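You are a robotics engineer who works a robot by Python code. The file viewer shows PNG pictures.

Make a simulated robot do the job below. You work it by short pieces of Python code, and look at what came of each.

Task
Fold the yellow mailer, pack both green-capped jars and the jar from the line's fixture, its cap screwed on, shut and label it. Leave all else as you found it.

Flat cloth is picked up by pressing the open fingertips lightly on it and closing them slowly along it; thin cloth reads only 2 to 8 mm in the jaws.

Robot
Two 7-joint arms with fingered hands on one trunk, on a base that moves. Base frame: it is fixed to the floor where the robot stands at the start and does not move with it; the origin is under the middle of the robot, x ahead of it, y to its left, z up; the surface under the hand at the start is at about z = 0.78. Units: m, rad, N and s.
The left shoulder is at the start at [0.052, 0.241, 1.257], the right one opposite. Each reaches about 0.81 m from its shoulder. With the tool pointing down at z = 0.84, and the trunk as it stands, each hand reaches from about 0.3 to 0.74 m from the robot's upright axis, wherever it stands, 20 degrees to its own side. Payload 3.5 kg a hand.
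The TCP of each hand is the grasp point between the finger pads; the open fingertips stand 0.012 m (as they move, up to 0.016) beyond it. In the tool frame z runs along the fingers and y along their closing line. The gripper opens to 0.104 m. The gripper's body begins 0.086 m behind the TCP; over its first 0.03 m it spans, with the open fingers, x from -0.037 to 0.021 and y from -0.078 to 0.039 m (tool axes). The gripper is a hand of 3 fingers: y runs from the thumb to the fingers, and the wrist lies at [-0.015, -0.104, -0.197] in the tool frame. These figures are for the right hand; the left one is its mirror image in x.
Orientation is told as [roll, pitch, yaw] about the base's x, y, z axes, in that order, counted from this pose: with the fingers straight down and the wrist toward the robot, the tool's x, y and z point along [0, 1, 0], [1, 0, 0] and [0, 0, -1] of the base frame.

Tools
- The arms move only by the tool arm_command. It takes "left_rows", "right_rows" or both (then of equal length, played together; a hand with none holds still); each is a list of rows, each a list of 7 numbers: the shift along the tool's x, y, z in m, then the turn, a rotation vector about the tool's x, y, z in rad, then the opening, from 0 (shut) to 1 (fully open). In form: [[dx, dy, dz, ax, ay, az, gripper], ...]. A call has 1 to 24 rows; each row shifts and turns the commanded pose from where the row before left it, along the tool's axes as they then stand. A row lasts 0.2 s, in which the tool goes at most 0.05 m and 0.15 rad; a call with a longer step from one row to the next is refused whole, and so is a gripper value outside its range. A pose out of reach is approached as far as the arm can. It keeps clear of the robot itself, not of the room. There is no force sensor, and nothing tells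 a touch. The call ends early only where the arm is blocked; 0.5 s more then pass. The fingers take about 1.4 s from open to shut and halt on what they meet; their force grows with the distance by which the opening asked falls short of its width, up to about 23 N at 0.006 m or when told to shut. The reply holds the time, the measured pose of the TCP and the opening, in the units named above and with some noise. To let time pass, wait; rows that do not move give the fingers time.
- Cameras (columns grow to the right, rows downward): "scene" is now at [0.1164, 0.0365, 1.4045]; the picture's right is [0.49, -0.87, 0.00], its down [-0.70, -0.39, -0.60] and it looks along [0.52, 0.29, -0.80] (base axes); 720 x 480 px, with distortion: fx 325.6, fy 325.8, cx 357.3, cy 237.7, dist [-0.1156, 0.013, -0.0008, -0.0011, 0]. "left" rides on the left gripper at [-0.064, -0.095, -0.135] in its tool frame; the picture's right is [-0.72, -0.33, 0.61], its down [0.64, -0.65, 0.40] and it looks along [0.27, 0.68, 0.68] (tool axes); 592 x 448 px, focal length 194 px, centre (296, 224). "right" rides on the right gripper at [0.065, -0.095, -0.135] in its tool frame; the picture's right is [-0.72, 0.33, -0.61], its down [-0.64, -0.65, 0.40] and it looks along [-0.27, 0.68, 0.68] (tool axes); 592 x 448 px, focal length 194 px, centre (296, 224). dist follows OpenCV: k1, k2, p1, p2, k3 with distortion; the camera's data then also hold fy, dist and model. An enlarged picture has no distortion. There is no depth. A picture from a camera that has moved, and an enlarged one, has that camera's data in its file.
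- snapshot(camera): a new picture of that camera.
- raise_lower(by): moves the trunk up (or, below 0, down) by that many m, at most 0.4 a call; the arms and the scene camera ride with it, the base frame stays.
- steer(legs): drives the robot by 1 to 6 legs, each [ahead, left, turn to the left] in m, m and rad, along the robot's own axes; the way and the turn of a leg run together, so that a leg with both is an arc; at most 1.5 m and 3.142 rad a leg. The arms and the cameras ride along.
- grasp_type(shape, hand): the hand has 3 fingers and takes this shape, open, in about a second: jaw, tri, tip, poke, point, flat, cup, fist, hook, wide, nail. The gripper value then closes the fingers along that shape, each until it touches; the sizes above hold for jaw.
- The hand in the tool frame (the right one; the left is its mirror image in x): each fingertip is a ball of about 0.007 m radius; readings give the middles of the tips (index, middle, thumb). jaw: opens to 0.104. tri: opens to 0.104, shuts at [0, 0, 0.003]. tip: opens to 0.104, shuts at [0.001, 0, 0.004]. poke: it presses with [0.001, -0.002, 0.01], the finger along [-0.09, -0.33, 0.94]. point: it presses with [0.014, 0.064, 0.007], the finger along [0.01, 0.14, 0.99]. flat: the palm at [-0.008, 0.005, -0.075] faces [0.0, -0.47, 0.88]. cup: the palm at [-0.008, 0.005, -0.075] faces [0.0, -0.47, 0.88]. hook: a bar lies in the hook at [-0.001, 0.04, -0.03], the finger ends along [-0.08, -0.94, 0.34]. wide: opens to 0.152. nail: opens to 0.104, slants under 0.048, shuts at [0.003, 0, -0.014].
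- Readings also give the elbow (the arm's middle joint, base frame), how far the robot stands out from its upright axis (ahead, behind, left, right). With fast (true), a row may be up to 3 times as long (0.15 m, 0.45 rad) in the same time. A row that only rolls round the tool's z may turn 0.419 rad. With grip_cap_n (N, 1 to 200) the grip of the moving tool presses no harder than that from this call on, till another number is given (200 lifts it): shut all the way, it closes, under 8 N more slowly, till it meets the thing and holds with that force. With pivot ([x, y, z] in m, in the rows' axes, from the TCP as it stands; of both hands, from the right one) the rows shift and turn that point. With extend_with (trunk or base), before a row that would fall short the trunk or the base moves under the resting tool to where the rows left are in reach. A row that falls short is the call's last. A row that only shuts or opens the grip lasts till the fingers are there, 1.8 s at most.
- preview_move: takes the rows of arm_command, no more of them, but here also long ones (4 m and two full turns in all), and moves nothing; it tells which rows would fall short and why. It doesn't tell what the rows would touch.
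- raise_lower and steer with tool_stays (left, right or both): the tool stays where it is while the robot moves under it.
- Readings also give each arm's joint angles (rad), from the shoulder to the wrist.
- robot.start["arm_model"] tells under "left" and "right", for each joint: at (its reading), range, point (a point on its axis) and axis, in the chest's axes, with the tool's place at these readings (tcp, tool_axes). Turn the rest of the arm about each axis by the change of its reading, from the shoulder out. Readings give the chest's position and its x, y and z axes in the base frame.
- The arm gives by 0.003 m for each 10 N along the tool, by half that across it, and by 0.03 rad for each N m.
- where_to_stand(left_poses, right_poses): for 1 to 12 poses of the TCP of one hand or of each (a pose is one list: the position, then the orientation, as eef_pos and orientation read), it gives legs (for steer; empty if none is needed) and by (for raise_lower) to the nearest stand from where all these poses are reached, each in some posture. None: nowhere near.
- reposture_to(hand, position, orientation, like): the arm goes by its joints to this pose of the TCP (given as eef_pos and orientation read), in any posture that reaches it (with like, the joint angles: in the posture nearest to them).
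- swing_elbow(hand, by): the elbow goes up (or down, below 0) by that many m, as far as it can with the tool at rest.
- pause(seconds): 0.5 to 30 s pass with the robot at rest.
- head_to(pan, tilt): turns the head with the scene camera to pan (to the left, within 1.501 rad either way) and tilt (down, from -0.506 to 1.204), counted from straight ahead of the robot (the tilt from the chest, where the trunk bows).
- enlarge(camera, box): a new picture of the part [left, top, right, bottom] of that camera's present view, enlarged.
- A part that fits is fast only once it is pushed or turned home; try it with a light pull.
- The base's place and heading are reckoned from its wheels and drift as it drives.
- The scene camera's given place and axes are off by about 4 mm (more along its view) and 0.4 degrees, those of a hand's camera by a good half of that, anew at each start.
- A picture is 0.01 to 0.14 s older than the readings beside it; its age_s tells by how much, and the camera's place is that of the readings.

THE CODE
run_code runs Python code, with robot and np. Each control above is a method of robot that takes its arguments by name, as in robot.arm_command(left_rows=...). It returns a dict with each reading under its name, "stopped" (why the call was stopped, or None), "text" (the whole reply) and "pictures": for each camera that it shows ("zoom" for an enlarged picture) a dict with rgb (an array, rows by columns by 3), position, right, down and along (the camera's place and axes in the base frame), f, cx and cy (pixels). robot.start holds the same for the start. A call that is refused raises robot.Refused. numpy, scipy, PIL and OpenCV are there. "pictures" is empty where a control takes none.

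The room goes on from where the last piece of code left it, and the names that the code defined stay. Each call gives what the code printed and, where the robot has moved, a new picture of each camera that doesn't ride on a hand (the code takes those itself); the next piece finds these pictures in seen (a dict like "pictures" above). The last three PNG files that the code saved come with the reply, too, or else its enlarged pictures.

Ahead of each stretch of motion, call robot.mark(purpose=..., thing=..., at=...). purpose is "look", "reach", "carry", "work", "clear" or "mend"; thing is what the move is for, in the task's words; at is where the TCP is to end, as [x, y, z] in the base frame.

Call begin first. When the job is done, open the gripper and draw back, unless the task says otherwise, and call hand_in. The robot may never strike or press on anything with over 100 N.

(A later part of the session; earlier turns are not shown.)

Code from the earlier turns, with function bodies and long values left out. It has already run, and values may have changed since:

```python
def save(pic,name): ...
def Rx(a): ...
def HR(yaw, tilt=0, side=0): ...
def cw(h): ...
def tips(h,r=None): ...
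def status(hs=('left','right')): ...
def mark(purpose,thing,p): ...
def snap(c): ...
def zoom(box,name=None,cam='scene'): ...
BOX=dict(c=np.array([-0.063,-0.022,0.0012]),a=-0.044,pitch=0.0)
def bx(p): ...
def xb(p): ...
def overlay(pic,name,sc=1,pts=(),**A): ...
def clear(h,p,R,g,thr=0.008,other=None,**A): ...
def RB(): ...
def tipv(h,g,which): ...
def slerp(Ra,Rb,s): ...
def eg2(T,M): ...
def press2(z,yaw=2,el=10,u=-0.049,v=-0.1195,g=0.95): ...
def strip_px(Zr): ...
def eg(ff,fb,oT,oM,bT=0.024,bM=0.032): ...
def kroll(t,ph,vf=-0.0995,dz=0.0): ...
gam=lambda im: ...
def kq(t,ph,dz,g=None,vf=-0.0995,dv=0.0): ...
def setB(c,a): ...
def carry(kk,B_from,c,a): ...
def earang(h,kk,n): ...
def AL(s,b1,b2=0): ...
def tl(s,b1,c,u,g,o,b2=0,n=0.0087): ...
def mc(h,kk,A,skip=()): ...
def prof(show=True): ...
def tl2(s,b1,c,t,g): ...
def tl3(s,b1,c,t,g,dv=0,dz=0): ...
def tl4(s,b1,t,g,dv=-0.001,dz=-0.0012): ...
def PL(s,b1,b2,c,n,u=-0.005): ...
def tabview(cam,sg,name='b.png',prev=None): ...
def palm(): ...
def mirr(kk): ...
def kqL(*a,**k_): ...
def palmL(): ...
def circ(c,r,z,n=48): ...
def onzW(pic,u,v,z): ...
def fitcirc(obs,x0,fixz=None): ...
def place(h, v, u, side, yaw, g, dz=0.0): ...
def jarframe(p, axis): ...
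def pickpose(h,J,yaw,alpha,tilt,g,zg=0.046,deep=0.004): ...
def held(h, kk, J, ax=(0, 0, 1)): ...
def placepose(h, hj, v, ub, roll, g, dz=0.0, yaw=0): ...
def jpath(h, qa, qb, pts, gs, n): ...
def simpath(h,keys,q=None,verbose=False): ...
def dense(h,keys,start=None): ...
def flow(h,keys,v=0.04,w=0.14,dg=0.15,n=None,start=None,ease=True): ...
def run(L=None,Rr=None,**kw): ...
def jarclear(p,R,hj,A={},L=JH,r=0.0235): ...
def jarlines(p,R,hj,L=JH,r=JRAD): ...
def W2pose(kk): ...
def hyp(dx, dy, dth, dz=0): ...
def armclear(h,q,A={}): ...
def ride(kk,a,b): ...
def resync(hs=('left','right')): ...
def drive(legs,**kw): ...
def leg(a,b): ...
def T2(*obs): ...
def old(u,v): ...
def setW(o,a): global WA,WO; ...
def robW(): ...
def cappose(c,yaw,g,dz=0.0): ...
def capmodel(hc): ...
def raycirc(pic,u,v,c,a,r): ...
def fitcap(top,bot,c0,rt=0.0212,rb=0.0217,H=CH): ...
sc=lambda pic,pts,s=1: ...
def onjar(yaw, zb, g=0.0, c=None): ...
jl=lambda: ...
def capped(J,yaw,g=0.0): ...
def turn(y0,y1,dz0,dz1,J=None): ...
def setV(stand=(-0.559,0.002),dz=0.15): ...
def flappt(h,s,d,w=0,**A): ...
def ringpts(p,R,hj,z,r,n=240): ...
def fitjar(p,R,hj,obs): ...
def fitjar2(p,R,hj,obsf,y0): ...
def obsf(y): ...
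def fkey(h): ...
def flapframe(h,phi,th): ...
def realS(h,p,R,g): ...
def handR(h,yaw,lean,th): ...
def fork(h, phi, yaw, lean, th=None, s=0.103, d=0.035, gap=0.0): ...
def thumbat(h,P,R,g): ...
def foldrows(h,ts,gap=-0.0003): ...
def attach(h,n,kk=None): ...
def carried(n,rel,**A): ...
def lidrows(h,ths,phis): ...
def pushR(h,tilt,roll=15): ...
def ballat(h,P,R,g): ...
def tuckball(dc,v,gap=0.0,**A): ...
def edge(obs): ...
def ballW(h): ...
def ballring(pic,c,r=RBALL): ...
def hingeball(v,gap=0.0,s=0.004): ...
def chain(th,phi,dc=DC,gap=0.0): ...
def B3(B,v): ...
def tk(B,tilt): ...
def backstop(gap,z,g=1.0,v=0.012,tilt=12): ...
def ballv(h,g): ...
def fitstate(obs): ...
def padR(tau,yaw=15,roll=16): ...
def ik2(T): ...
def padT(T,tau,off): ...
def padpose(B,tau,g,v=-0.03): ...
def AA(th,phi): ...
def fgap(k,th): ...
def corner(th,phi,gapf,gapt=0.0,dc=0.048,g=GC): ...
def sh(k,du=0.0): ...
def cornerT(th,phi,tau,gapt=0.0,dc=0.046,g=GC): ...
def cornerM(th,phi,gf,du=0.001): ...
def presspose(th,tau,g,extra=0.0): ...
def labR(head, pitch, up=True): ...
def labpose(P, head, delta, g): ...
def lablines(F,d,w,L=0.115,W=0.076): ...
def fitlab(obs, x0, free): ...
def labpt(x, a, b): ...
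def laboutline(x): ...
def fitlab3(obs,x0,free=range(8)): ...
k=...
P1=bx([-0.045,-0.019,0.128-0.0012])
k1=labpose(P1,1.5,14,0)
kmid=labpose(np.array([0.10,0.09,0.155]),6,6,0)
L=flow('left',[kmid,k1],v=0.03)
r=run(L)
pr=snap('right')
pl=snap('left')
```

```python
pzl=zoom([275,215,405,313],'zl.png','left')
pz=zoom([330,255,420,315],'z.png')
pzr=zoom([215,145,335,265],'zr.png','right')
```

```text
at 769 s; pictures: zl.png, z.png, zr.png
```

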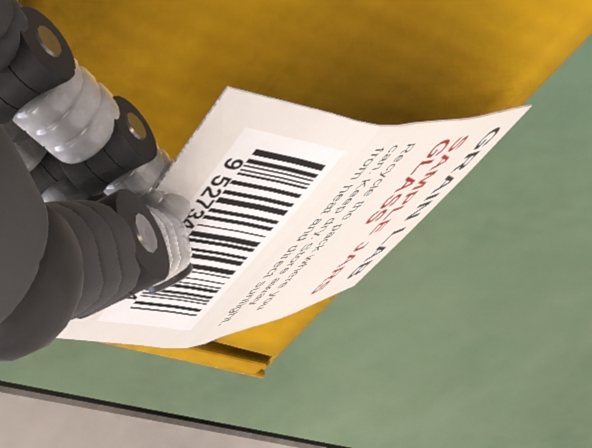

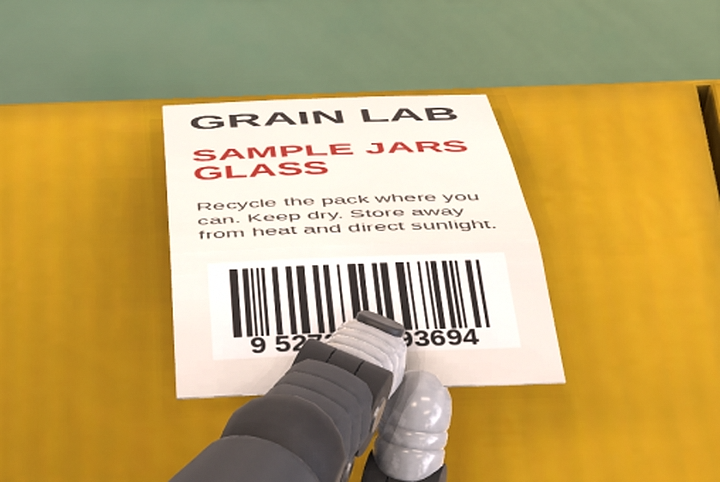

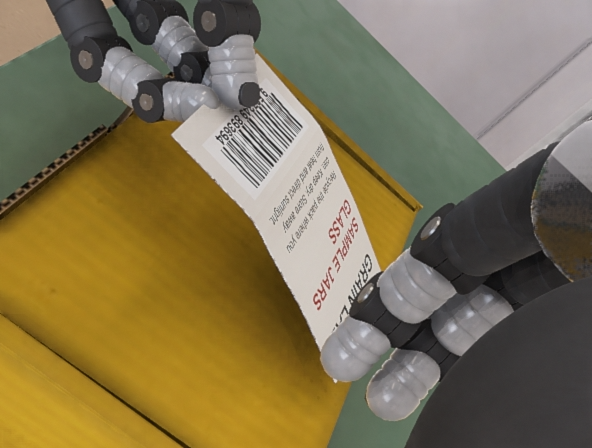

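```python
def show(n,*obs):
    o=T2(*obs)
    P=o[0] if isinstance(o,tuple) else o
    print(n,o, 'box',np.round(xb(np.array(P)),4))
show('NL',(pz,177,398),(pzl,226,87))
show('NR',(pz,565,382),(pzr,172,135))
show('FL',(pz,163,106),(pzl,530,105))
show('FR',(pz,486,94),(pzl,354,288))
show('FR2',(pz,486,94),(pzr,335,381))
tl=[bx([u,v,0.0735]) for u,v in [(-0.0572,0.0182),(0.0572,0.0182),(0.0572,-0.0576),(-0.0572,-0.0576),(-0.0572,0.0182)]]
pb=zoom([285,225,455,365])
overlay(pb,'o.png',pts=tl)
```

```text
NL (array([0.0171, 0.0177, 0.1331]), [0.0002, 0.0002]) box [-0.0492  0.0203  0.1319]
NR (array([ 0.0257, -0.058 ,  0.1254]), [0.0003, 0.0003]) box [-0.0441 -0.0557  0.1242]
FL (array([0.1188, 0.0232, 0.0944]), [0.0005, 0.0005]) box [0.0526 0.0212 0.0932]
FR (array([ 0.1233, -0.0512,  0.0939]), [0.0, 0.0]) box [ 0.0537 -0.0534  0.0927]
FR2 (array([ 0.1303, -0.0522,  0.0853]), [0.0, 0.0]) box [ 0.0607 -0.0547  0.0841]
at 769 s; pictures: o.png
```

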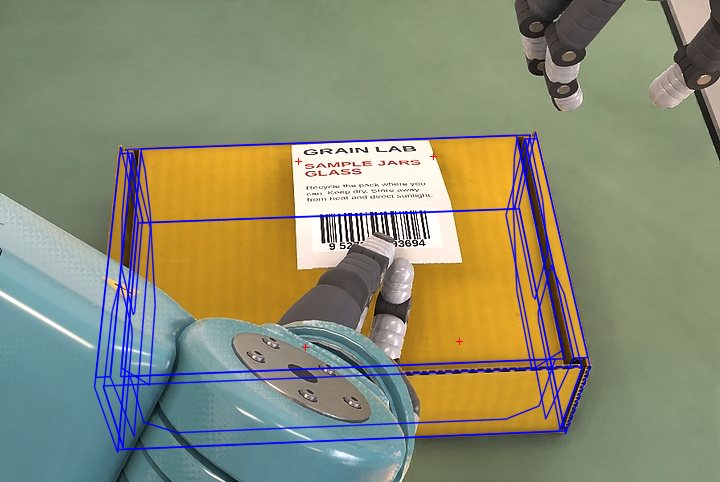

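```python
for z in (0.080,0.085,0.09,0.095,0.10):
    A=onzW(pz,163,106,z);B=onzW(pz,486,94,z)
    print('far',z,np.round(xb(A),4),np.round(xb(B),4),round(np.linalg.norm(A-B),4))
for z in (0.125,0.13,0.135):
    A=onzW(pz,177,398,z);B=onzW(pz,565,382,z)
    print('near',z,np.round(xb(A),4),np.round(xb(B),4),round(np.linalg.norm(A-B),4))
for g in (0.25,0.35,0.45):
    try:
        print(g,[np.round(tipv('right',g,w),4) for w in ('index','middle','thumb')])
    except Exception as e:
        print(e); print(g,[np.round(tipv('right',g,w),4) for w in (0,1,2)])
print(tips('right'),tips('left'))
print(np.round(cw('right')[1],3))
```

```text
far 0.08 [0.0648 0.0215 0.0788] [ 0.0649 -0.0556  0.0788] 0.077
far 0.085 [0.0608 0.0214 0.0838] [ 0.0609 -0.0548  0.0838] 0.0762
far 0.09 [0.0568 0.0214 0.0888] [ 0.0569 -0.054   0.0888] 0.0754
far 0.095 [0.0528 0.0214 0.0938] [ 0.0529 -0.0532  0.0938] 0.0746
far 0.1 [0.0487 0.0214 0.0988] [ 0.0489 -0.0524  0.0988] 0.0738
near 0.125 [-0.0443  0.0203  0.1238] [-0.0441 -0.0559  0.1238] 0.0763
near 0.13 [-0.0475  0.0203  0.1288] [-0.0472 -0.0551  0.1288] 0.0754
near 0.135 [-0.0507  0.0203  0.1338] [-0.0504 -0.0542  0.1338] 0.0745
0.25 [array([0.006 , 0.02  , 0.0035]), array([-0.011,  0.02 ,  0.004]), array([ 0.    , -0.0205,  0.002 ])]
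0.35 [array([0.006 , 0.0252, 0.0035]), array([-0.011 ,  0.0252,  0.004 ]), array([ 0.    , -0.0257,  0.002 ])]
0.45 [array([0.006 , 0.0304, 0.0035]), array([-0.011 ,  0.0304,  0.004 ]), array([ 0.    , -0.0309,  0.002 ])]
[[ 0.1001 -0.1154  0.1569]
 [ 0.1172 -0.1142  0.1571]
 [ 0.1082 -0.1664  0.1512]] [[ 0.0278 -0.0156  0.1245]
 [ 0.0214 -0.0306  0.1243]
 [ 0.0259 -0.0209  0.1345]]
[[-0.999 -0.04  -0.017]
 [-0.042  0.989  0.139]
 [ 0.011  0.14  -0.99 ]]
at 769 s; pictures: none, as the robot has not moved
```

```python
RP=RB()@Rx(np.radians(2))@HR(90)
print(np.round(RP,3))
P2=bx([-0.046,-0.022,0.118-0.0012]); k2=labpose(P2,1.2,14,0)
PR1=bx([0.040,-0.0197,0.118]); kR1=(PR1,RP,0.35)
kRm=(bx([0.038,-0.07,0.145]),RB()@Rx(np.radians(5))@HR(90),0.35)
print(clear('right',PR1,RP,0.35,thr=0.02))
print(simpath('right',[kRm,kR1],verbose=True))
Lr=flow('left',[k2],n=7); Rr=flow('right',[kRm,kR1],n=7)
run(Lr,Rr,preview=True)
```

```text
[[-0.999 -0.045 -0.002]
 [-0.045  0.998  0.035]
 [ 0.     0.035 -0.999]]
[]
[ 0.108 -0.069  0.146] [ 1.11  0.44 -0.8   1.47  1.5  -1.45 -0.85] 0.0000 0.56
[ 0.108 -0.018  0.119] [ 1.17  0.34 -0.97  1.4   1.46 -1.33 -0.79] 0.0000 0.67
margin 0.56 err 0.0000 maxstep 0.27 end [ 1.17  0.34 -0.97  1.4   1.46 -1.33 -0.79]
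[ 1.1689  0.3417 -0.9711  1.3997  1.4563 -1.3337 -0.7908]
7 rows; every row is in reach
at 769 s; pictures: scene
```

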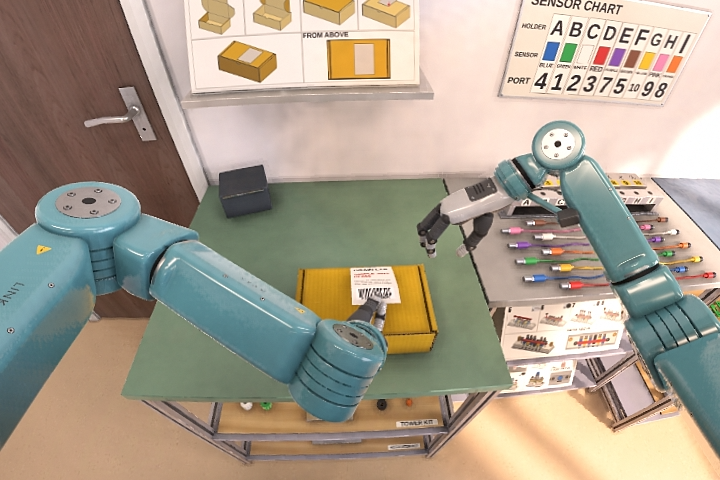

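```python
mark('carry','label',P2)
r=run(Lr,Rr)
pz=zoom([330,250,420,310],'z.png')
pzl=zoom([275,190,415,296],'zl.png','left')
pr=snap('right'); save(pr,'r.png')
```

```text
left W [ 0.0202 -0.0227  0.1179] err mm [-2.   1.7 -0.1] rot err [-0.001  0.001  0.002] open 0.0002 q [ 1.53  0.18 -1.92  2.16  0.5  -1.47 -1.24]
right W [ 0.1081 -0.016   0.1203] err mm [0.1 2.2 1.1] rot err [ 0.004  0.003 -0.002] open 0.0367 q [ 1.05  0.23 -0.74  1.39  1.27 -1.5  -0.83]
at 770 s; pictures: scene, z.png, zl.png, r.png
```

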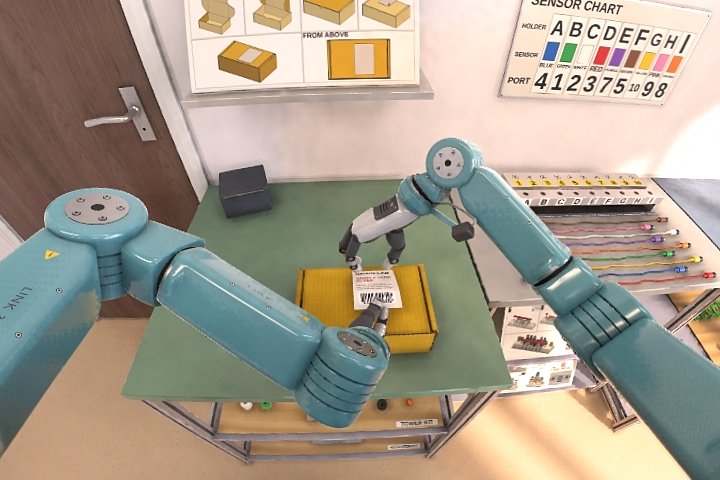

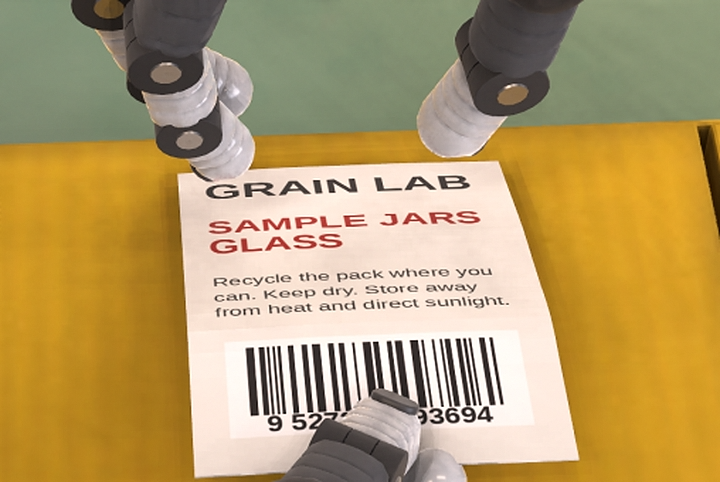

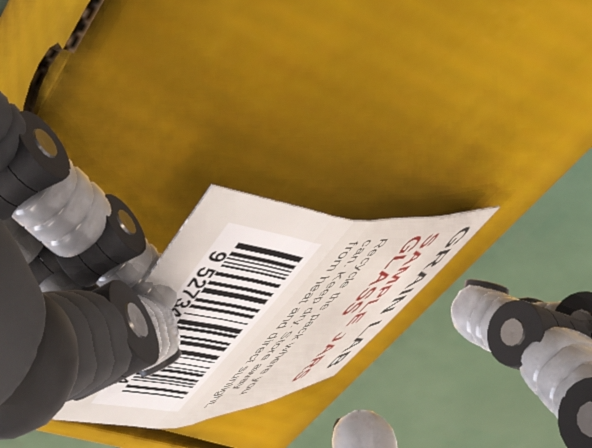

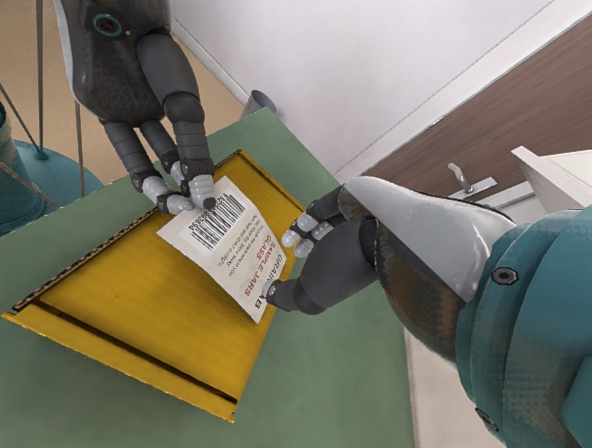

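```python
pzr=zoom([200,250,320,340],'zr.png','right')
for z in (0.0755,0.078,0.081):
    A=onzW(pz,178,174,z);B=onzW(pz,498,161,z)
    print('far',z,np.round(xb(A),4),np.round(xb(B),4),round(np.linalg.norm(A-B),4))
show('FL',(pz,178,174),(pzl,499,207))
print('lid back edge',np.round(xb(onzW(pz,100,142,0.0755)),4),np.round(xb(onzW(pz,690,122,0.0755)),4))
print(tips('right'))
pb=zoom([285,235,455,375],'b.png')
```

```text
far 0.0755 [0.0599 0.0181 0.0743] [ 0.0603 -0.0582  0.0743] 0.0763
far 0.078 [0.0579 0.0181 0.0768] [ 0.0583 -0.0578  0.0768] 0.0759
far 0.081 [0.0555 0.0181 0.0798] [ 0.056  -0.0573  0.0798] 0.0755
FL (array([0.1197, 0.0202, 0.0837]), [0.0, 0.0]) box [0.0534 0.0181 0.0825]
lid back edge [0.0704 0.0366 0.0743] [ 0.0701 -0.1058  0.0743]
[[ 0.1013  0.0087  0.1169]
 [ 0.1184  0.01    0.1172]
 [ 0.1096 -0.0426  0.1165]]
at 770 s; pictures: zr.png, b.png
```

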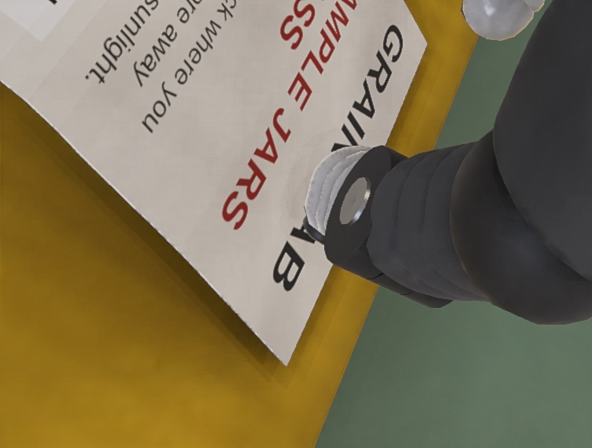

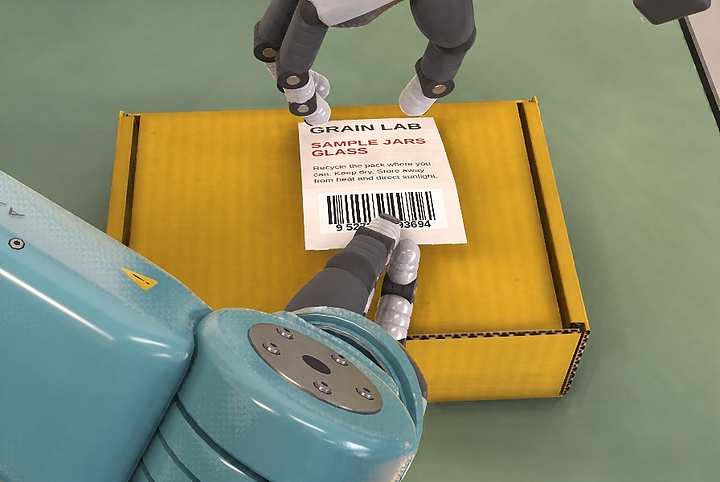

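```python
P3=bx([-0.0468,-0.022,0.103-0.0012]); k3=labpose(P3,1.2,20,0)
print(clear('left',k3[0],k3[1],0,thr=0.01))
PR2=bx([0.039,-0.0212,0.100]); 
mark('carry','label',P3)
Lr=flow('left',[k3],n=4); Rr=flow('right',[(PR2,RP,0.35)],n=4)
r=run(Lr,Rr)
pz=zoom([330,255,420,315],'z.png')
pzr=zoom([120,150,330,350],'zr.png','right')
pzl=zoom([275,170,425,283],'zl.png','left')
```

```text
['front:index1.5 2', 'lid:index1.8 3', 'tuck:index1.8 3']
left W [ 0.0199 -0.0238  0.1018] err mm [-1.6  0.7 -1.2] rot err [-0.002 -0.001 -0.005] open 0.0002 q [ 1.52  0.21 -1.9   2.13  0.59 -1.38 -1.29]
right W [ 0.107  -0.0183  0.1025] err mm [-0.2  1.5  1.3] rot err [ 0.004  0.001 -0.002] open 0.0367 q [ 1.02  0.24 -0.74  1.38  1.26 -1.47 -0.86]
at 772 s; pictures: scene, z.png, zr.png, zl.png
```

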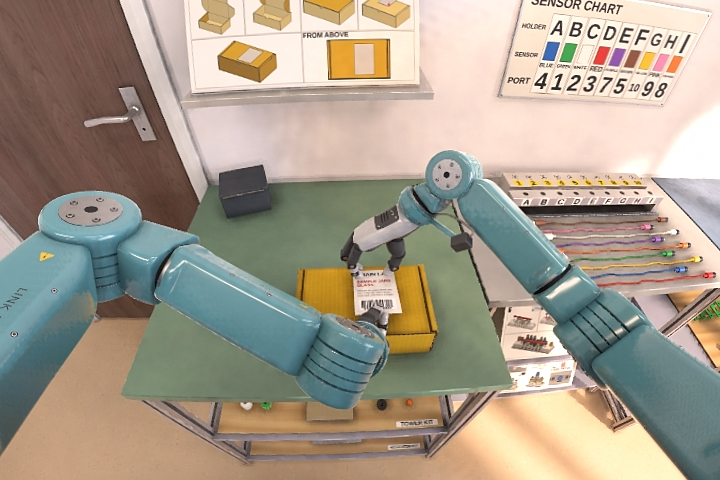

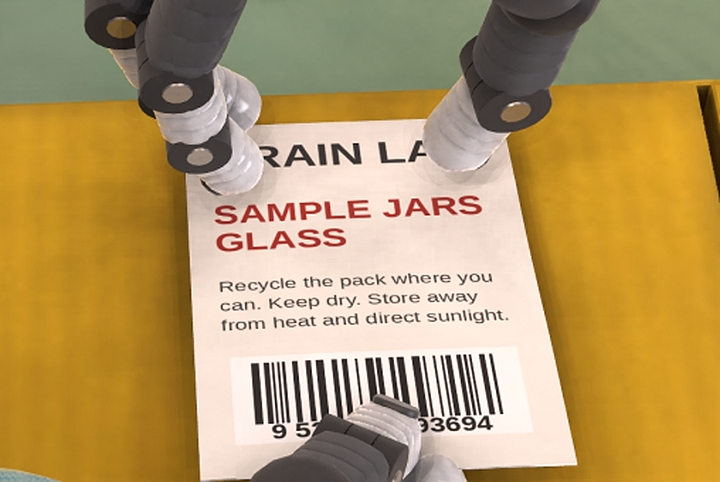

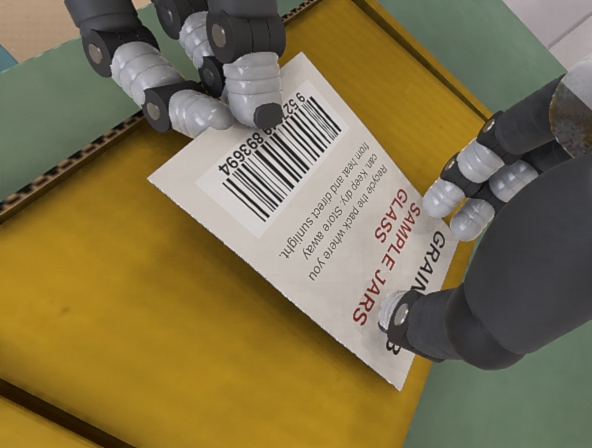

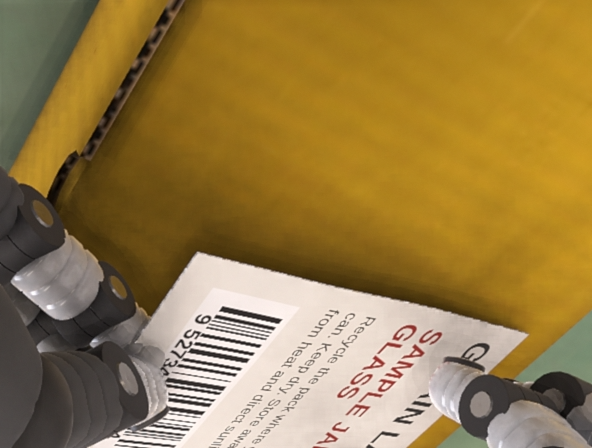

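```python
for z in (0.0745,0.0755,0.077):
    print(z,np.round(xb(onzW(pz,262,125,z)),4),np.round(xb(onzW(pz,420,119,z)),4),'R edge',np.round(xb(onzW(pz,510,147,z+0.002)),4), 'lid edge',np.round(xb(onzW(pz,100,102,z)),4),np.round(xb(onzW(pz,690,81,z)),4))
    print('   right cam FR',np.round(xb(onzW(pzr,401,390,z)),4),' left cam FL',np.round(xb(onzW(pzl,528,335,z)),4))
show('NL',(pz,200,481),(pzl,196,252))
show('NL',(pz,200,481),(pzr,301,52))
show('NR',(pz,577,465),(pzr,148,178))
```

```text
0.0745 [ 0.0624 -0.002   0.0733] [ 0.0625 -0.0399  0.0733] R edge [ 0.0516 -0.06    0.0753] lid edge [0.0712 0.0366 0.0733] [ 0.0712 -0.1062  0.0733]
   right cam FR [ 0.0651 -0.0606  0.0733]  left cam FL [0.0628 0.0156 0.0733]
0.0755 [ 0.0616 -0.002   0.0743] [ 0.0617 -0.0398  0.0743] R edge [ 0.0509 -0.0599  0.0763] lid edge [0.0704 0.0365 0.0743] [ 0.0704 -0.1059  0.0743]
   right cam FR [ 0.0646 -0.061   0.0743]  left cam FL [0.0616 0.016  0.0743]
0.077 [ 0.0605 -0.0019  0.0758] [ 0.0606 -0.0396  0.0758] R edge [ 0.0497 -0.0596  0.0778] lid edge [0.0692 0.0365 0.0758] [ 0.0692 -0.1055  0.0758]
   right cam FR [ 0.0638 -0.0615  0.0758]  left cam FL [0.0599 0.0167 0.0758]
NL (array([0.0166, 0.0136, 0.1032]), [0.0, 0.0]) box [-0.0499  0.0162  0.102 ]
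NL (array([0.019 , 0.0139, 0.0997]), [0.0003, 0.0003]) box [-0.0475  0.0164  0.0985]
NR (array([ 0.023 , -0.0627,  0.0989]), [0.0001, 0.0001]) box [-0.047  -0.0603  0.0977]
at 772 s; pictures: none, as the robot has not moved
```

```python
P4=bx([-0.0468-0.0037,-0.0203,0.103-0.0012]); k4=labpose(P4,1.3,20,0)
PR3=bx([0.039,-0.0212,0.096]); PR4=bx([0.039,-0.0212,0.0825])
mark('work','label',PR4)
Lr=flow('left',[k4],n=2); Rr=flow('right',[(PR3,RP,0.35)],n=2)
Lr=Lr+[Lr[-1]]*5
Rr=Rr+[Rr[-1]]+flow('right',[(PR4,RP,0.35)],n=4,start=Rr[-1])
print(len(Lr),len(Rr),Rr[-1][0],Lr[-1][0])
r=run(Lr,Rr)
print(tips('right'))
pz=zoom([330,255,420,315],'z.png')
pzr=zoom([100,130,330,350],'zr.png','right')
pzl=zoom([275,170,425,283],'zl.png','left')
```

```text
7 7 [ 0.1071 -0.0197  0.0837] [ 0.0177 -0.0229  0.103 ]
left W [ 0.0163 -0.0217  0.103 ] err mm [-1.4  1.2  0. ] rot err [-0.002 -0.001 -0.007] open 0.0002 q [ 1.52  0.21 -1.9   2.14  0.59 -1.39 -1.28]
right W [ 0.1072 -0.0199  0.0877] err mm [ 0.  -0.1  4. ] rot err [ 0.002  0.001 -0.   ] open 0.0376 q [ 1.    0.24 -0.75  1.36  1.25 -1.45 -0.88]
[[ 0.1003  0.0049  0.0842]
 [ 0.1174  0.0061  0.0845]
 [ 0.107  -0.0444  0.0833]]
at 773 s; pictures: scene, z.png, zr.png, zl.png
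```

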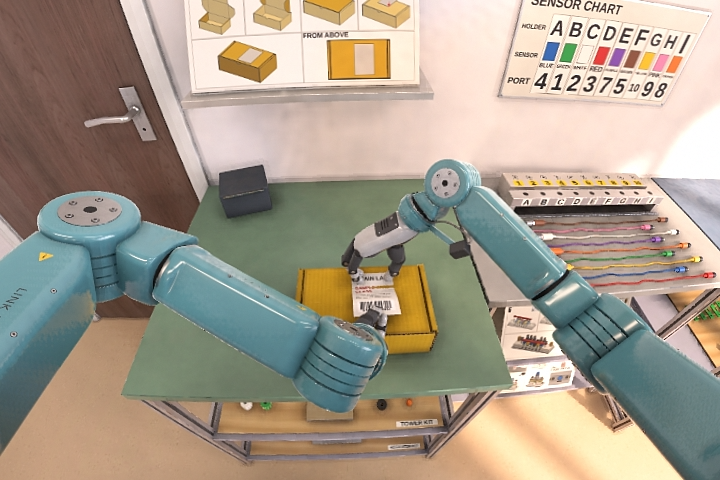

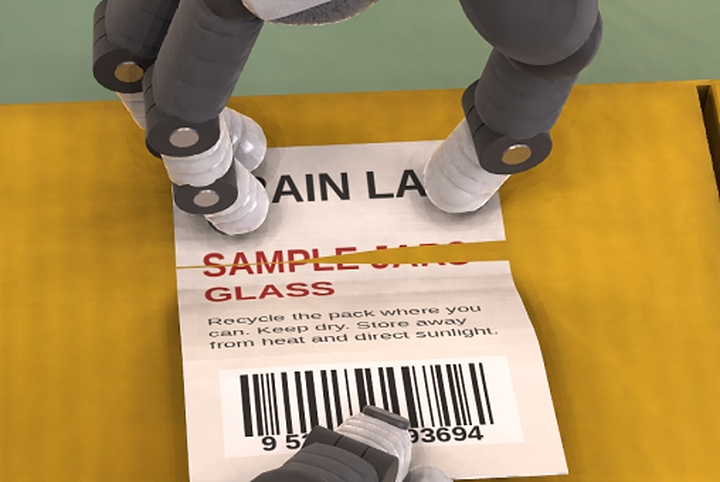

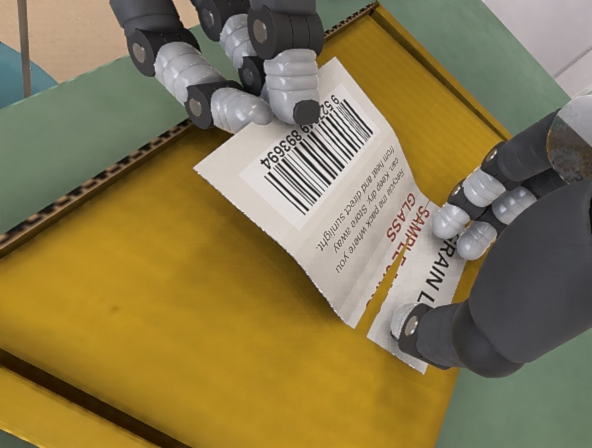

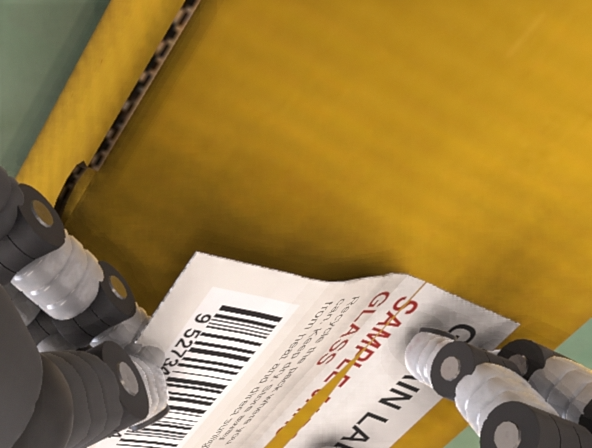

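```python
z=0.0755
print(np.round(xb(onzW(pz,268,148,z)),4),np.round(xb(onzW(pz,425,141,z)),4),'edges',np.round(xb(onzW(pz,176,262,z)),4),np.round(xb(onzW(pz,505,240,z)),4), 'lid edge',np.round(xb(onzW(pz,60,103,z)),4),np.round(xb(onzW(pz,690,81,z)),4))
p0,R0=cw('left')[:2]
ka=(p0-0.005*R0[:,1]+RB()@np.array([-0.003,0,0.0]),R0,0.12)
kb=labpose(bx([-0.080,-0.012,0.120]),1.3,20,0.2)
for k in (ka,kb): print(np.round(xb(k[0]),4),clear('left',k[0],k[1],k[2],thr=0.012))
simpath('left',[ka,kb],verbose=True)
```

```text
[ 0.0546 -0.003   0.0743] [ 0.055  -0.0403  0.0743] edges [0.0229 0.0196 0.0743] [ 0.0256 -0.0558  0.0743] lid edge [0.0704 0.0462 0.0743] [ 0.0703 -0.1059  0.0743]
[-0.0518 -0.0203  0.1065] ['front:index1.8 4', 'lid:index2.0 5', 'tuck:index2.0 5']
[-0.08  -0.012  0.12 ] []
[ 0.016 -0.023  0.108] [ 1.47  0.22 -1.84  2.15  0.58 -1.44 -1.33] 0.0000 0.37
[-0.012 -0.016  0.121] [ 1.47  0.22 -1.84  2.26  0.58 -1.54 -1.27] 0.0000 0.25
margin 0.25 err 0.0000 maxstep 0.11 end [ 1.47  0.22 -1.84  2.26  0.58 -1.54 -1.27]
at 773 s; pictures: none, as the robot has not moved
```

```python
mark('clear','label',kb[0])
Lr=flow('left',[ka],n=2)
Lr=Lr+flow('left',[kb],n=4,start=Lr[-1])
r=run(Lr)
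status()
pz=zoom([320,255,425,335],'z.png')
pzr=zoom([70,100,330,350],'zr.png','right')
pzl=zoom([275,140,455,276],'zl.png','left')
```

```text
left W [-0.0144 -0.0148  0.1197] err mm [-2.2  1.1 -1.5] rot err [-0.003 -0.001 -0.007] open 0.0225 q [ 1.53  0.2  -1.89  2.26  0.6  -1.5  -1.22]
left W [-0.0144 -0.0148  0.1197] err mm [-2.2  1.1 -1.5] rot err [-0.003 -0.001 -0.007] open 0.0225 q [ 1.53  0.2  -1.89  2.26  0.6  -1.5  -1.22]
right W [ 0.1063 -0.0207  0.088 ] err mm [-0.8 -1.   4.3] rot err [-0.001 -0.002 -0.001] open 0.0372 q [ 1.    0.24 -0.75  1.37  1.25 -1.45 -0.88]
at 776 s; pictures: scene, z.png, zr.png, zl.png
```

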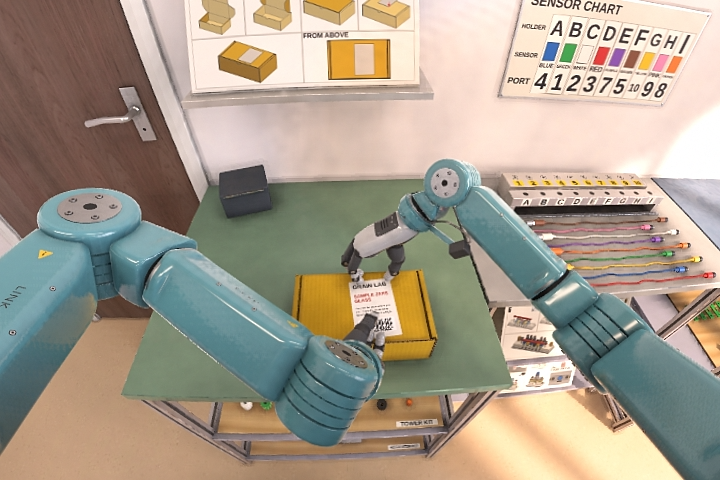

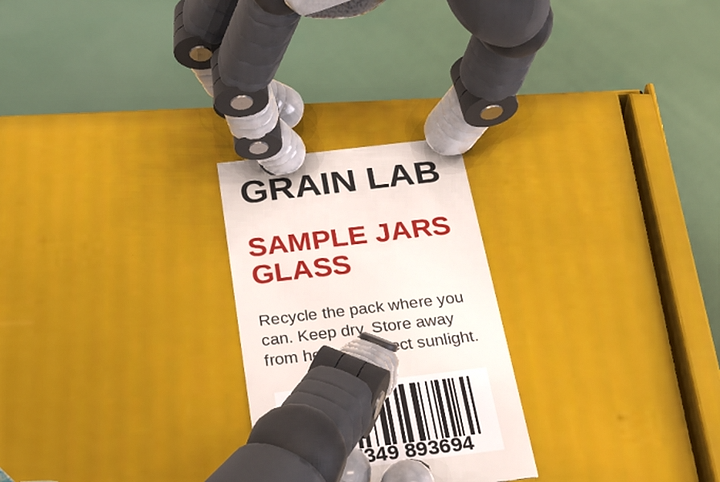

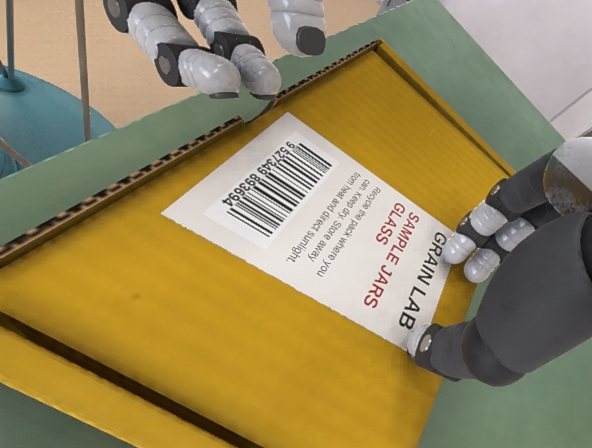

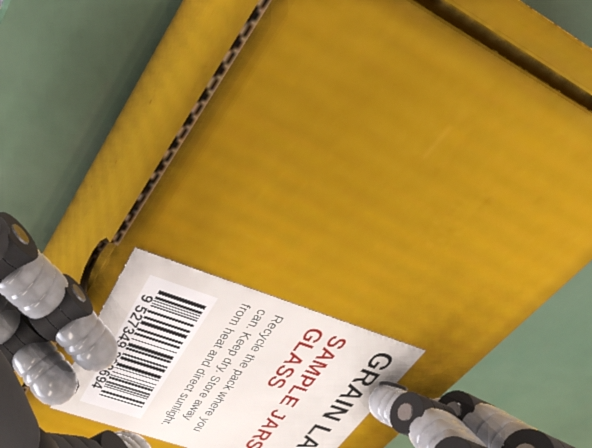

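```python
pb=zoom([280,250,450,375],'b.png')
overlay(pb,'o.png')
pr=snap('right'); pl=snap('left')
pzr2=zoom([0,110,330,440],'zr2.png','right')
```

```text
at 776 s; pictures: b.png, o.png, zr2.png
```

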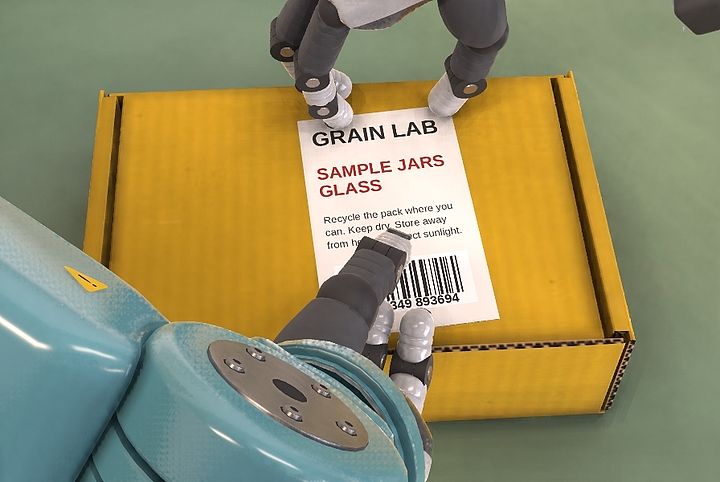

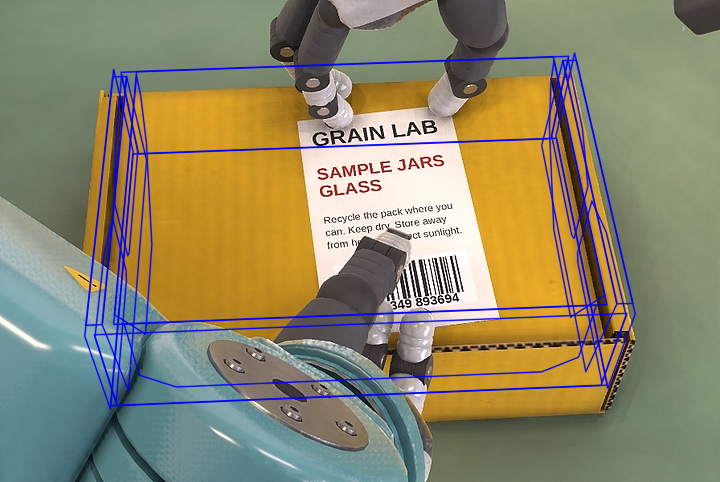

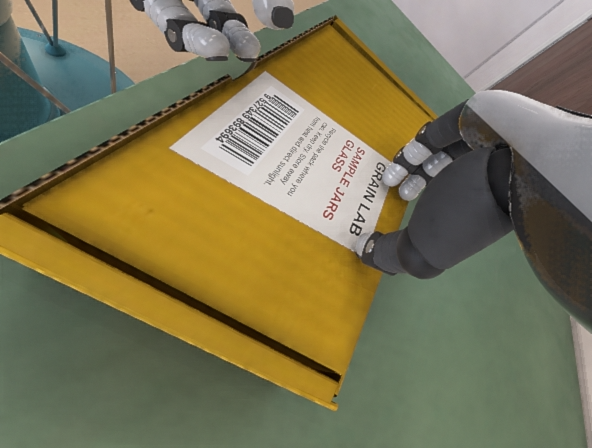

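```python
z=0.0755
A=onzW(pb,124,93,z);B=onzW(pb,550,77,z)
print('lid back corners',A,B,np.degrees(np.arctan2(*( (A-B)[[0,1]]*[-1,1]))), np.linalg.norm(A-B))
A0=np.array(A);B0=np.array(B)
ang=np.arctan2(-(A-B)[0],(A-B)[1])
ex=np.array([np.cos(ang),np.sin(ang),0]);ey=np.array([-np.sin(ang),np.cos(ang),0])
cnew=(A+B)/2-ex*0.0704
print('centre',cnew,np.degrees(ang))
for n,(u,v,zz) in dict(FL=(297,121,0.0755),NR=(499,319,0.0735),edgeL=(320,284,0.074),edgeR=(453,117,0.0753),far=(425,108,0.0755),frontR=(612,339,0.0735),front=(440,346,0.0735),oBL=(99,91,0.0775),oBR=(572,72,0.0775)).items():
    P=onzW(pb,u,v,zz)-cnew; print(n,round(P@ex,4),round(P@ey,4))
for n,(u,v,zz) in dict(NL=(268,71,0.0735),NR=(170,148,0.0735),FRedge=(352,250,0.0755),lidBR=(340,375,0.0755),lidFR=(22,209,0.0735)).items():
    P=onzW(pzr2,u,v,zz)-cnew; print('r',n,round(P@ex,4),round(P@ey,4))
```

```text
lid back corners [0.1185 0.1143 0.0755] [ 0.1287 -0.1005  0.0755] 2.71604493046356 0.2150007733130734
centre [0.0533 0.0036 0.0755] 2.71604493046356
FL 0.049 0.0211
NR -0.0588 -0.0638
edgeL -0.0389 0.0129
edgeR 0.048 -0.0557
far 0.054 -0.0425
frontR -0.0701 -0.1107
front -0.07 -0.037
oBL 0.0707 0.1198
oBR 0.0715 -0.1186
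r NL -0.0616 0.0089
r NR -0.0557 -0.0673
r FRedge 0.0476 -0.058
r lidBR 0.07 -0.1104
r lidFR -0.0657 -0.1109
at 776 s; pictures: none, as the robot has not moved
```

```python
BOX['c']=np.array([0.0533,0.0036,0.0012]); BOX['a']=np.radians(2.72)
la=np.radians(4.7); lc=np.array([-0.005,-0.0214])
def Rz_(a): return np.array([[np.cos(a),-np.sin(a),0],[np.sin(a),np.cos(a),0],[0,0,1]])
RD=RB()@Rz_(la)@Rx(np.radians(2))@HR(90)
def dabp(s,dz):
    uv=lc+s*np.array([np.cos(la),np.sin(la)])
    z=0.0825-0.002*(0.04-uv[0])/0.11
    return bx([uv[0],uv[1],z+dz])
pL,RL=cw('left')[:2]
kL1=labpose(np.array([-0.015,0.07,0.16]),5,18,0.6)
kL2=labpose(np.array([0.0,0.26,0.23]),15,15,1.0)
print(clear('left',kL1[0],kL1[1],0.6,thr=0.02),clear('left',kL2[0],kL2[1],1,thr=0.03))
simpath('left',[kL1,kL2],verbose=True)
simpath('right',[(dabp(s,0),RD,0.35) for s in (0.036,0.006,-0.022,-0.046)],verbose=True)
print([np.round(dabp(s,0),4) for s in (0.036,0.006,-0.022,-0.046)], cw('right')[0])
```

```text
[] []
[-0.015  0.07   0.16 ] [ 1.61  0.47 -1.87  2.51  0.6  -1.57 -1.21] 0.0070 0.00
[0.   0.26 0.23] [ 1.72  1.44 -1.69  2.51  0.81 -1.3  -1.71] 0.1260 0.00
margin 0.00 err 0.1260 maxstep 0.96 end [ 1.72  1.44 -1.69  2.51  0.81 -1.3  -1.71]
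[ 0.085 -0.013  0.084] [ 1.04  0.3  -0.9   1.42  1.37 -1.38 -0.89] 0.0000 0.63
[ 0.055 -0.017  0.083] [ 1.03  0.4  -0.99  1.58  1.41 -1.31 -0.79] 0.0000 0.70
[ 0.028 -0.021  0.082] [ 1.03  0.47 -1.05  1.72  1.42 -1.25 -0.71] 0.0000 0.75
[ 0.004 -0.024  0.082] [ 1.03  0.53 -1.1   1.83  1.41 -1.21 -0.64] 0.0000 0.69
margin 0.63 err 0.0000 maxstep 0.16 end [ 1.03  0.53 -1.1   1.83  1.41 -1.21 -0.64]
[array([ 0.085 , -0.0134,  0.0835]), array([ 0.0553, -0.0172,  0.083 ]), array([ 0.0275, -0.0209,  0.0825]), array([ 0.0037, -0.024 ,  0.082 ])] [ 0.1071 -0.0197  0.0837]
at 776 s; pictures: none, as the robot has not moved
```

```python
kL1=labpose(np.array([0.02,0.08,0.165]),0,28,0.55)
kL2=labpose(np.array([0.11,0.25,0.235]),5,35,1.0)
print(clear('left',kL1[0],kL1[1],0.55,thr=0.03),clear('left',kL2[0],kL2[1],1,thr=0.03))
simpath('left',[kL1,kL2],verbose=True)
Lr=flow('left',[kL1,kL2],v=0.04)
# right: dabs
p0=cw('right')[0]
S=(0.036,0.006,-0.022,-0.046)
def dab(prev,s):
    up=(prev[0]+np.array([0,0,0.013]),prev[1],0.35)
    ov=(dabp(s,0.014),RD,0.35)
    return [up,((up[0]+ov[0])/2+np.array([0,0,0.003]),slerp(prev[1],RD,0.5),0.35),ov,(dabp(s,0.005),RD,0.35),(dabp(s,0),RD,0.35),(dabp(s,0),RD,0.35)]
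Rr=dab(cw('right'),S[0])
print(len(Lr),len(Rr))
for k in Lr: 
    print(np.round(k[0],3),round(k[2],2),clear('left',k[0],k[1],k[2],thr=0.012), np.round(np.min(np.linalg.norm(np.array(realS('left',k[0],k[1],k[2])[0])[:,None,:]-np.array(realS('right',p0,RP,0.35)[0])[None],axis=2)),3) if False else '')
print(type(realS('left',kL1[0],kL1[1],0.5)))
o=realS('left',kL1[0],kL1[1],0.5); print(o[:2] if isinstance(o,list) else [np.shape(x) for x in o])
```

```text
[] []
[0.02  0.08  0.165] [ 1.66  0.65 -1.74  2.39  0.94 -1.29 -1.56] 0.0000 0.12
[0.11  0.25  0.235] [ 1.8   1.11 -1.56  2.07  1.53 -1.26 -2.32] 0.0000 0.45
margin 0.12 err 0.0000 maxstep 0.76 end [ 1.8   1.11 -1.56  2.07  1.53 -1.26 -2.32]
9 6
[-0.006  0.001  0.129] 0.26 [] 
[0.005 0.035 0.145] 0.39 [] 
[0.017 0.07  0.16 ] 0.51 [] 
[0.032 0.103 0.174] 0.61 [] 
[0.049 0.136 0.188] 0.7 [] 
[0.067 0.168 0.201] 0.78 [] 
[0.084 0.201 0.215] 0.87 [] 
[0.101 0.234 0.228] 0.96 [] 
[0.11  0.25  0.235] 1.0 [] 
<class 'tuple'>
[(61, 4), (61,)]
at 776 s; pictures: none, as the robot has not moved
```

```python
kL2=labpose(np.array([0.12,0.25,0.225]),0,26,1.0)
Lr=flow('left',[kL1,kL2],n=12)
Rr=dab(cw('right'),S[0]); Rr=Rr+dab(Rr[-1],S[1])
dm=[]
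for a,b in zip(Lr,Rr):
    A=realS('left',*a)[0];B=realS('right',*b)[0]
    D=np.linalg.norm(A[:,None,:3]-B[None,:,:3],axis=2)-A[:,None,3]-B[None,:,3]
    dm.append(round(D.min(),3))
print(dm)
if min(dm)>0.015:
    mark('work','label',Rr[-1][0])
    r=run(Lr,Rr)
    print(tips('right'))
    pb=zoom([280,250,450,375],'b.png')
    pzr=zoom([50,150,330,400],'zr.png','right')
```

```text
[np.float64(0.079), np.float64(0.053), np.float64(0.04), np.float64(0.054), np.float64(0.065), np.float64(0.076), np.float64(0.091), np.float64(0.111), np.float64(0.135), np.float64(0.162), np.float64(0.188), np.float64(0.201)]
left W [0.1189 0.2519 0.2244] err mm [-1.1  1.9 -0.6] rot err [-0.005  0.004 -0.007] open 0.0969 q [ 1.87  1.17 -1.76  2.12  1.4  -1.03 -2.4 ]
right W [ 0.0554 -0.0168  0.0863] err mm [0.2 0.4 3.3] rot err [-0.007 -0.003 -0.003] open 0.0369 q [ 0.91  0.29 -0.77  1.58  1.25 -1.48 -0.82]
[[ 0.0466  0.0073  0.0826]
 [ 0.0635  0.0099  0.0829]
 [ 0.0592 -0.0438  0.0822]]
at 781 s; pictures: scene, b.png, zr.png
```

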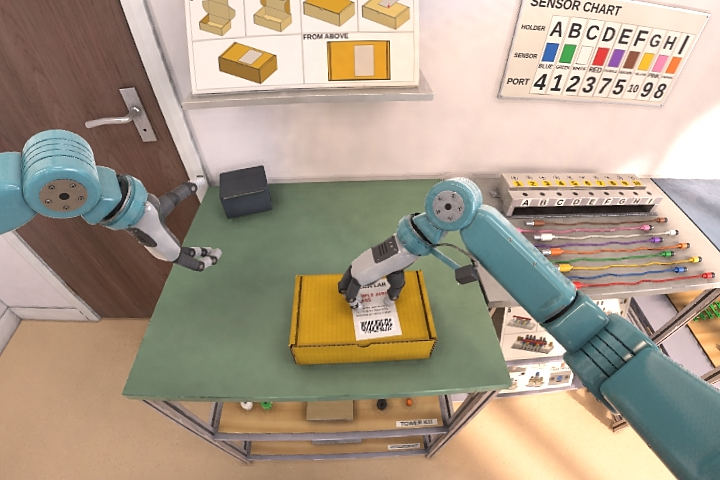

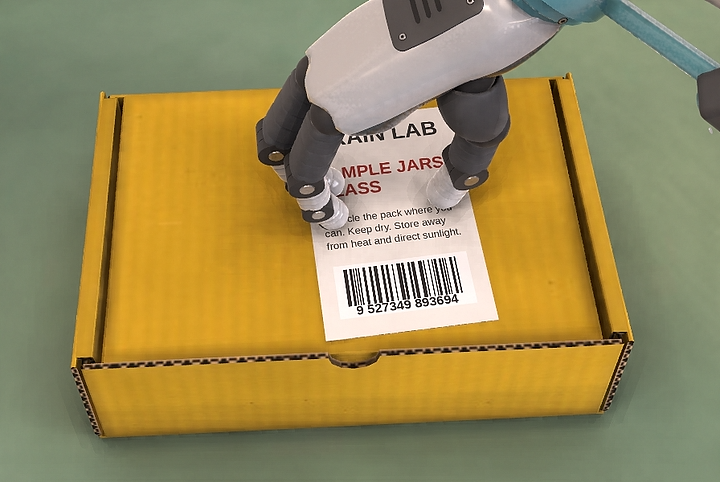

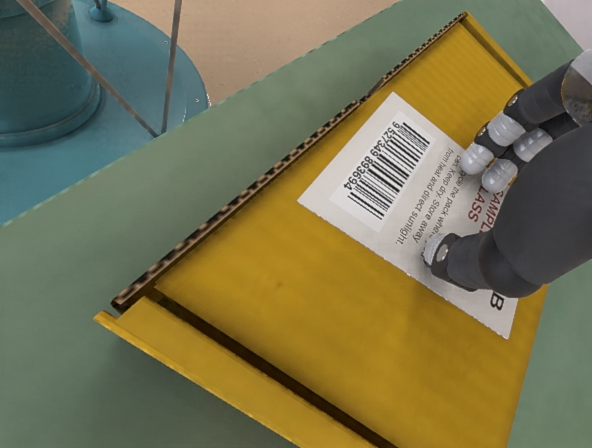

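```python
def dab2(prev,s,extra):
    rows=dab(prev,s)
    rows[-1]=(dabp(s,-extra),RD,0.35); rows[-2]=(dabp(s,-extra),RD,0.35); rows[-3]=(dabp(s,0.005-extra),RD,0.35)
    return rows
Rr=dab2(cw('right'),S[2],0.0012); Rr=Rr+dab2(Rr[-1],S[3],0.0018)
mark('work','label',Rr[-1][0])
r=run(None,Rr)
print(tips('right'))
pb=zoom([280,250,450,375],'b.png')
pzr=zoom([50,150,330,440],'zr.png','right')
```

```text
right W [ 0.0038 -0.0232  0.0851] err mm [0.1 0.7 4.9] rot err [-0.009 -0.005 -0.005] open 0.0377 q [ 0.8   0.38 -0.78  1.83  1.22 -1.48 -0.7 ]
[[-0.005   0.0009  0.0813]
 [ 0.0119  0.0035  0.0817]
 [ 0.0075 -0.0503  0.0811]]
at 787 s; pictures: scene, b.png, zr.png
```

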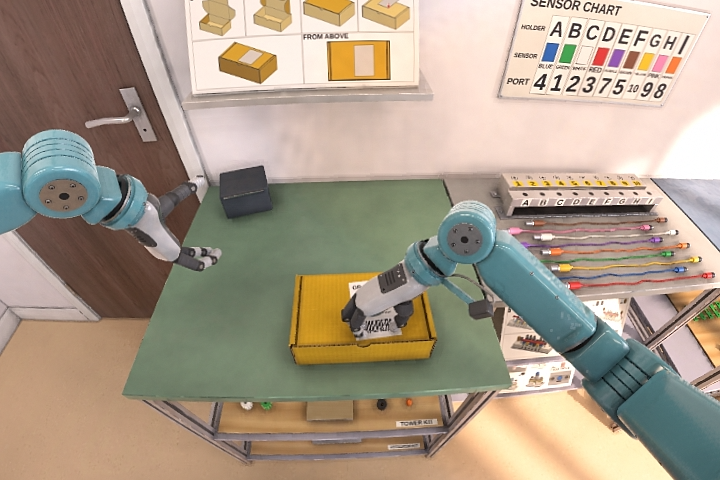

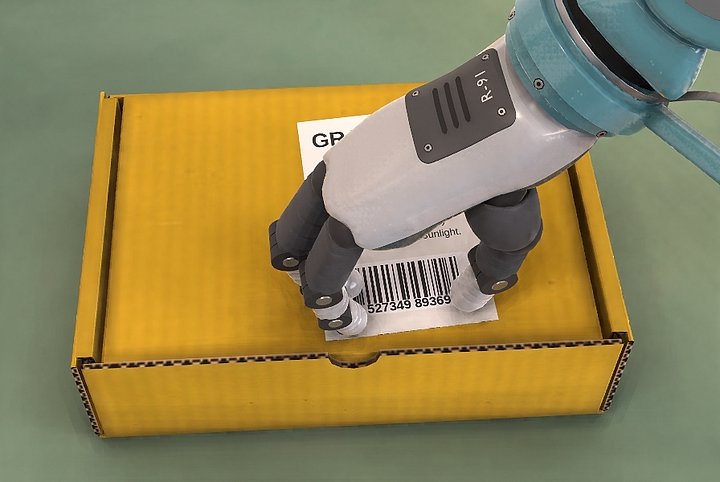

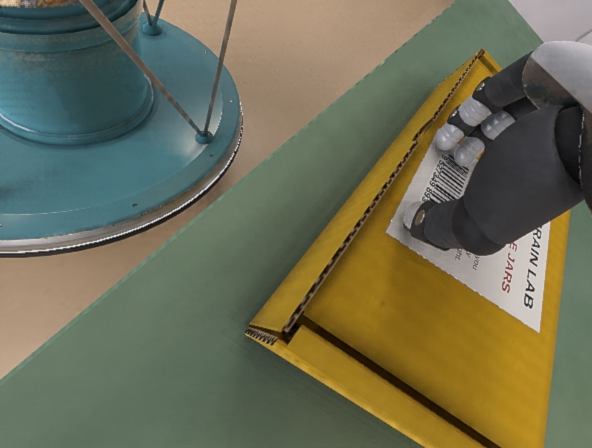

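```python
p0,R0=cw('right')[:2]
ku=(p0+np.array([0,0,0.03]),R0,0.35)
km=(np.array([0.01,-0.09,0.18]),slerp(R0,HR(70),0.5),0.7)
ke=(np.array([0.02,-0.21,0.24]),HR(70),1.0)
simpath('right',[ku,km,ke],verbose=True)
Rr=flow('right',[ku],n=2,ease=False)
Rr=Rr+flow('right',[km,ke],v=0.04,start=Rr[-1])
mark('clear','label',ke[0])
r=run(None,Rr)
pb=zoom([280,255,450,375],'b.png')
pr=snap('right'); save(pr,'r.png')
pl=snap('left'); save(pl,'l.png')
```

```text
[ 0.004 -0.024  0.11 ] [ 0.94  0.46 -0.9   1.86  1.35 -1.39 -0.62] 0.0000 0.61
[ 0.01 -0.09  0.18] [ 1.08  0.71 -0.86  2.05  1.47 -1.37 -0.34] 0.0000 0.46
[ 0.02 -0.21  0.24] [ 1.14  1.08 -0.73  2.08  1.7  -1.36 -0.33] 0.0000 0.43
margin 0.43 err 0.0000 maxstep 0.36 end [ 1.14  1.08 -0.73  2.08  1.7  -1.36 -0.33]
right W [ 0.0215 -0.2109  0.2419] err mm [ 1.5 -0.9  1.9] rot err [ 0.002 -0.002 -0.001] open 0.0981 q [ 0.88  0.81 -0.3   2.08  1.54 -1.7  -0.32]
at 793 s; pictures: scene, b.png, r.png, l.png
```

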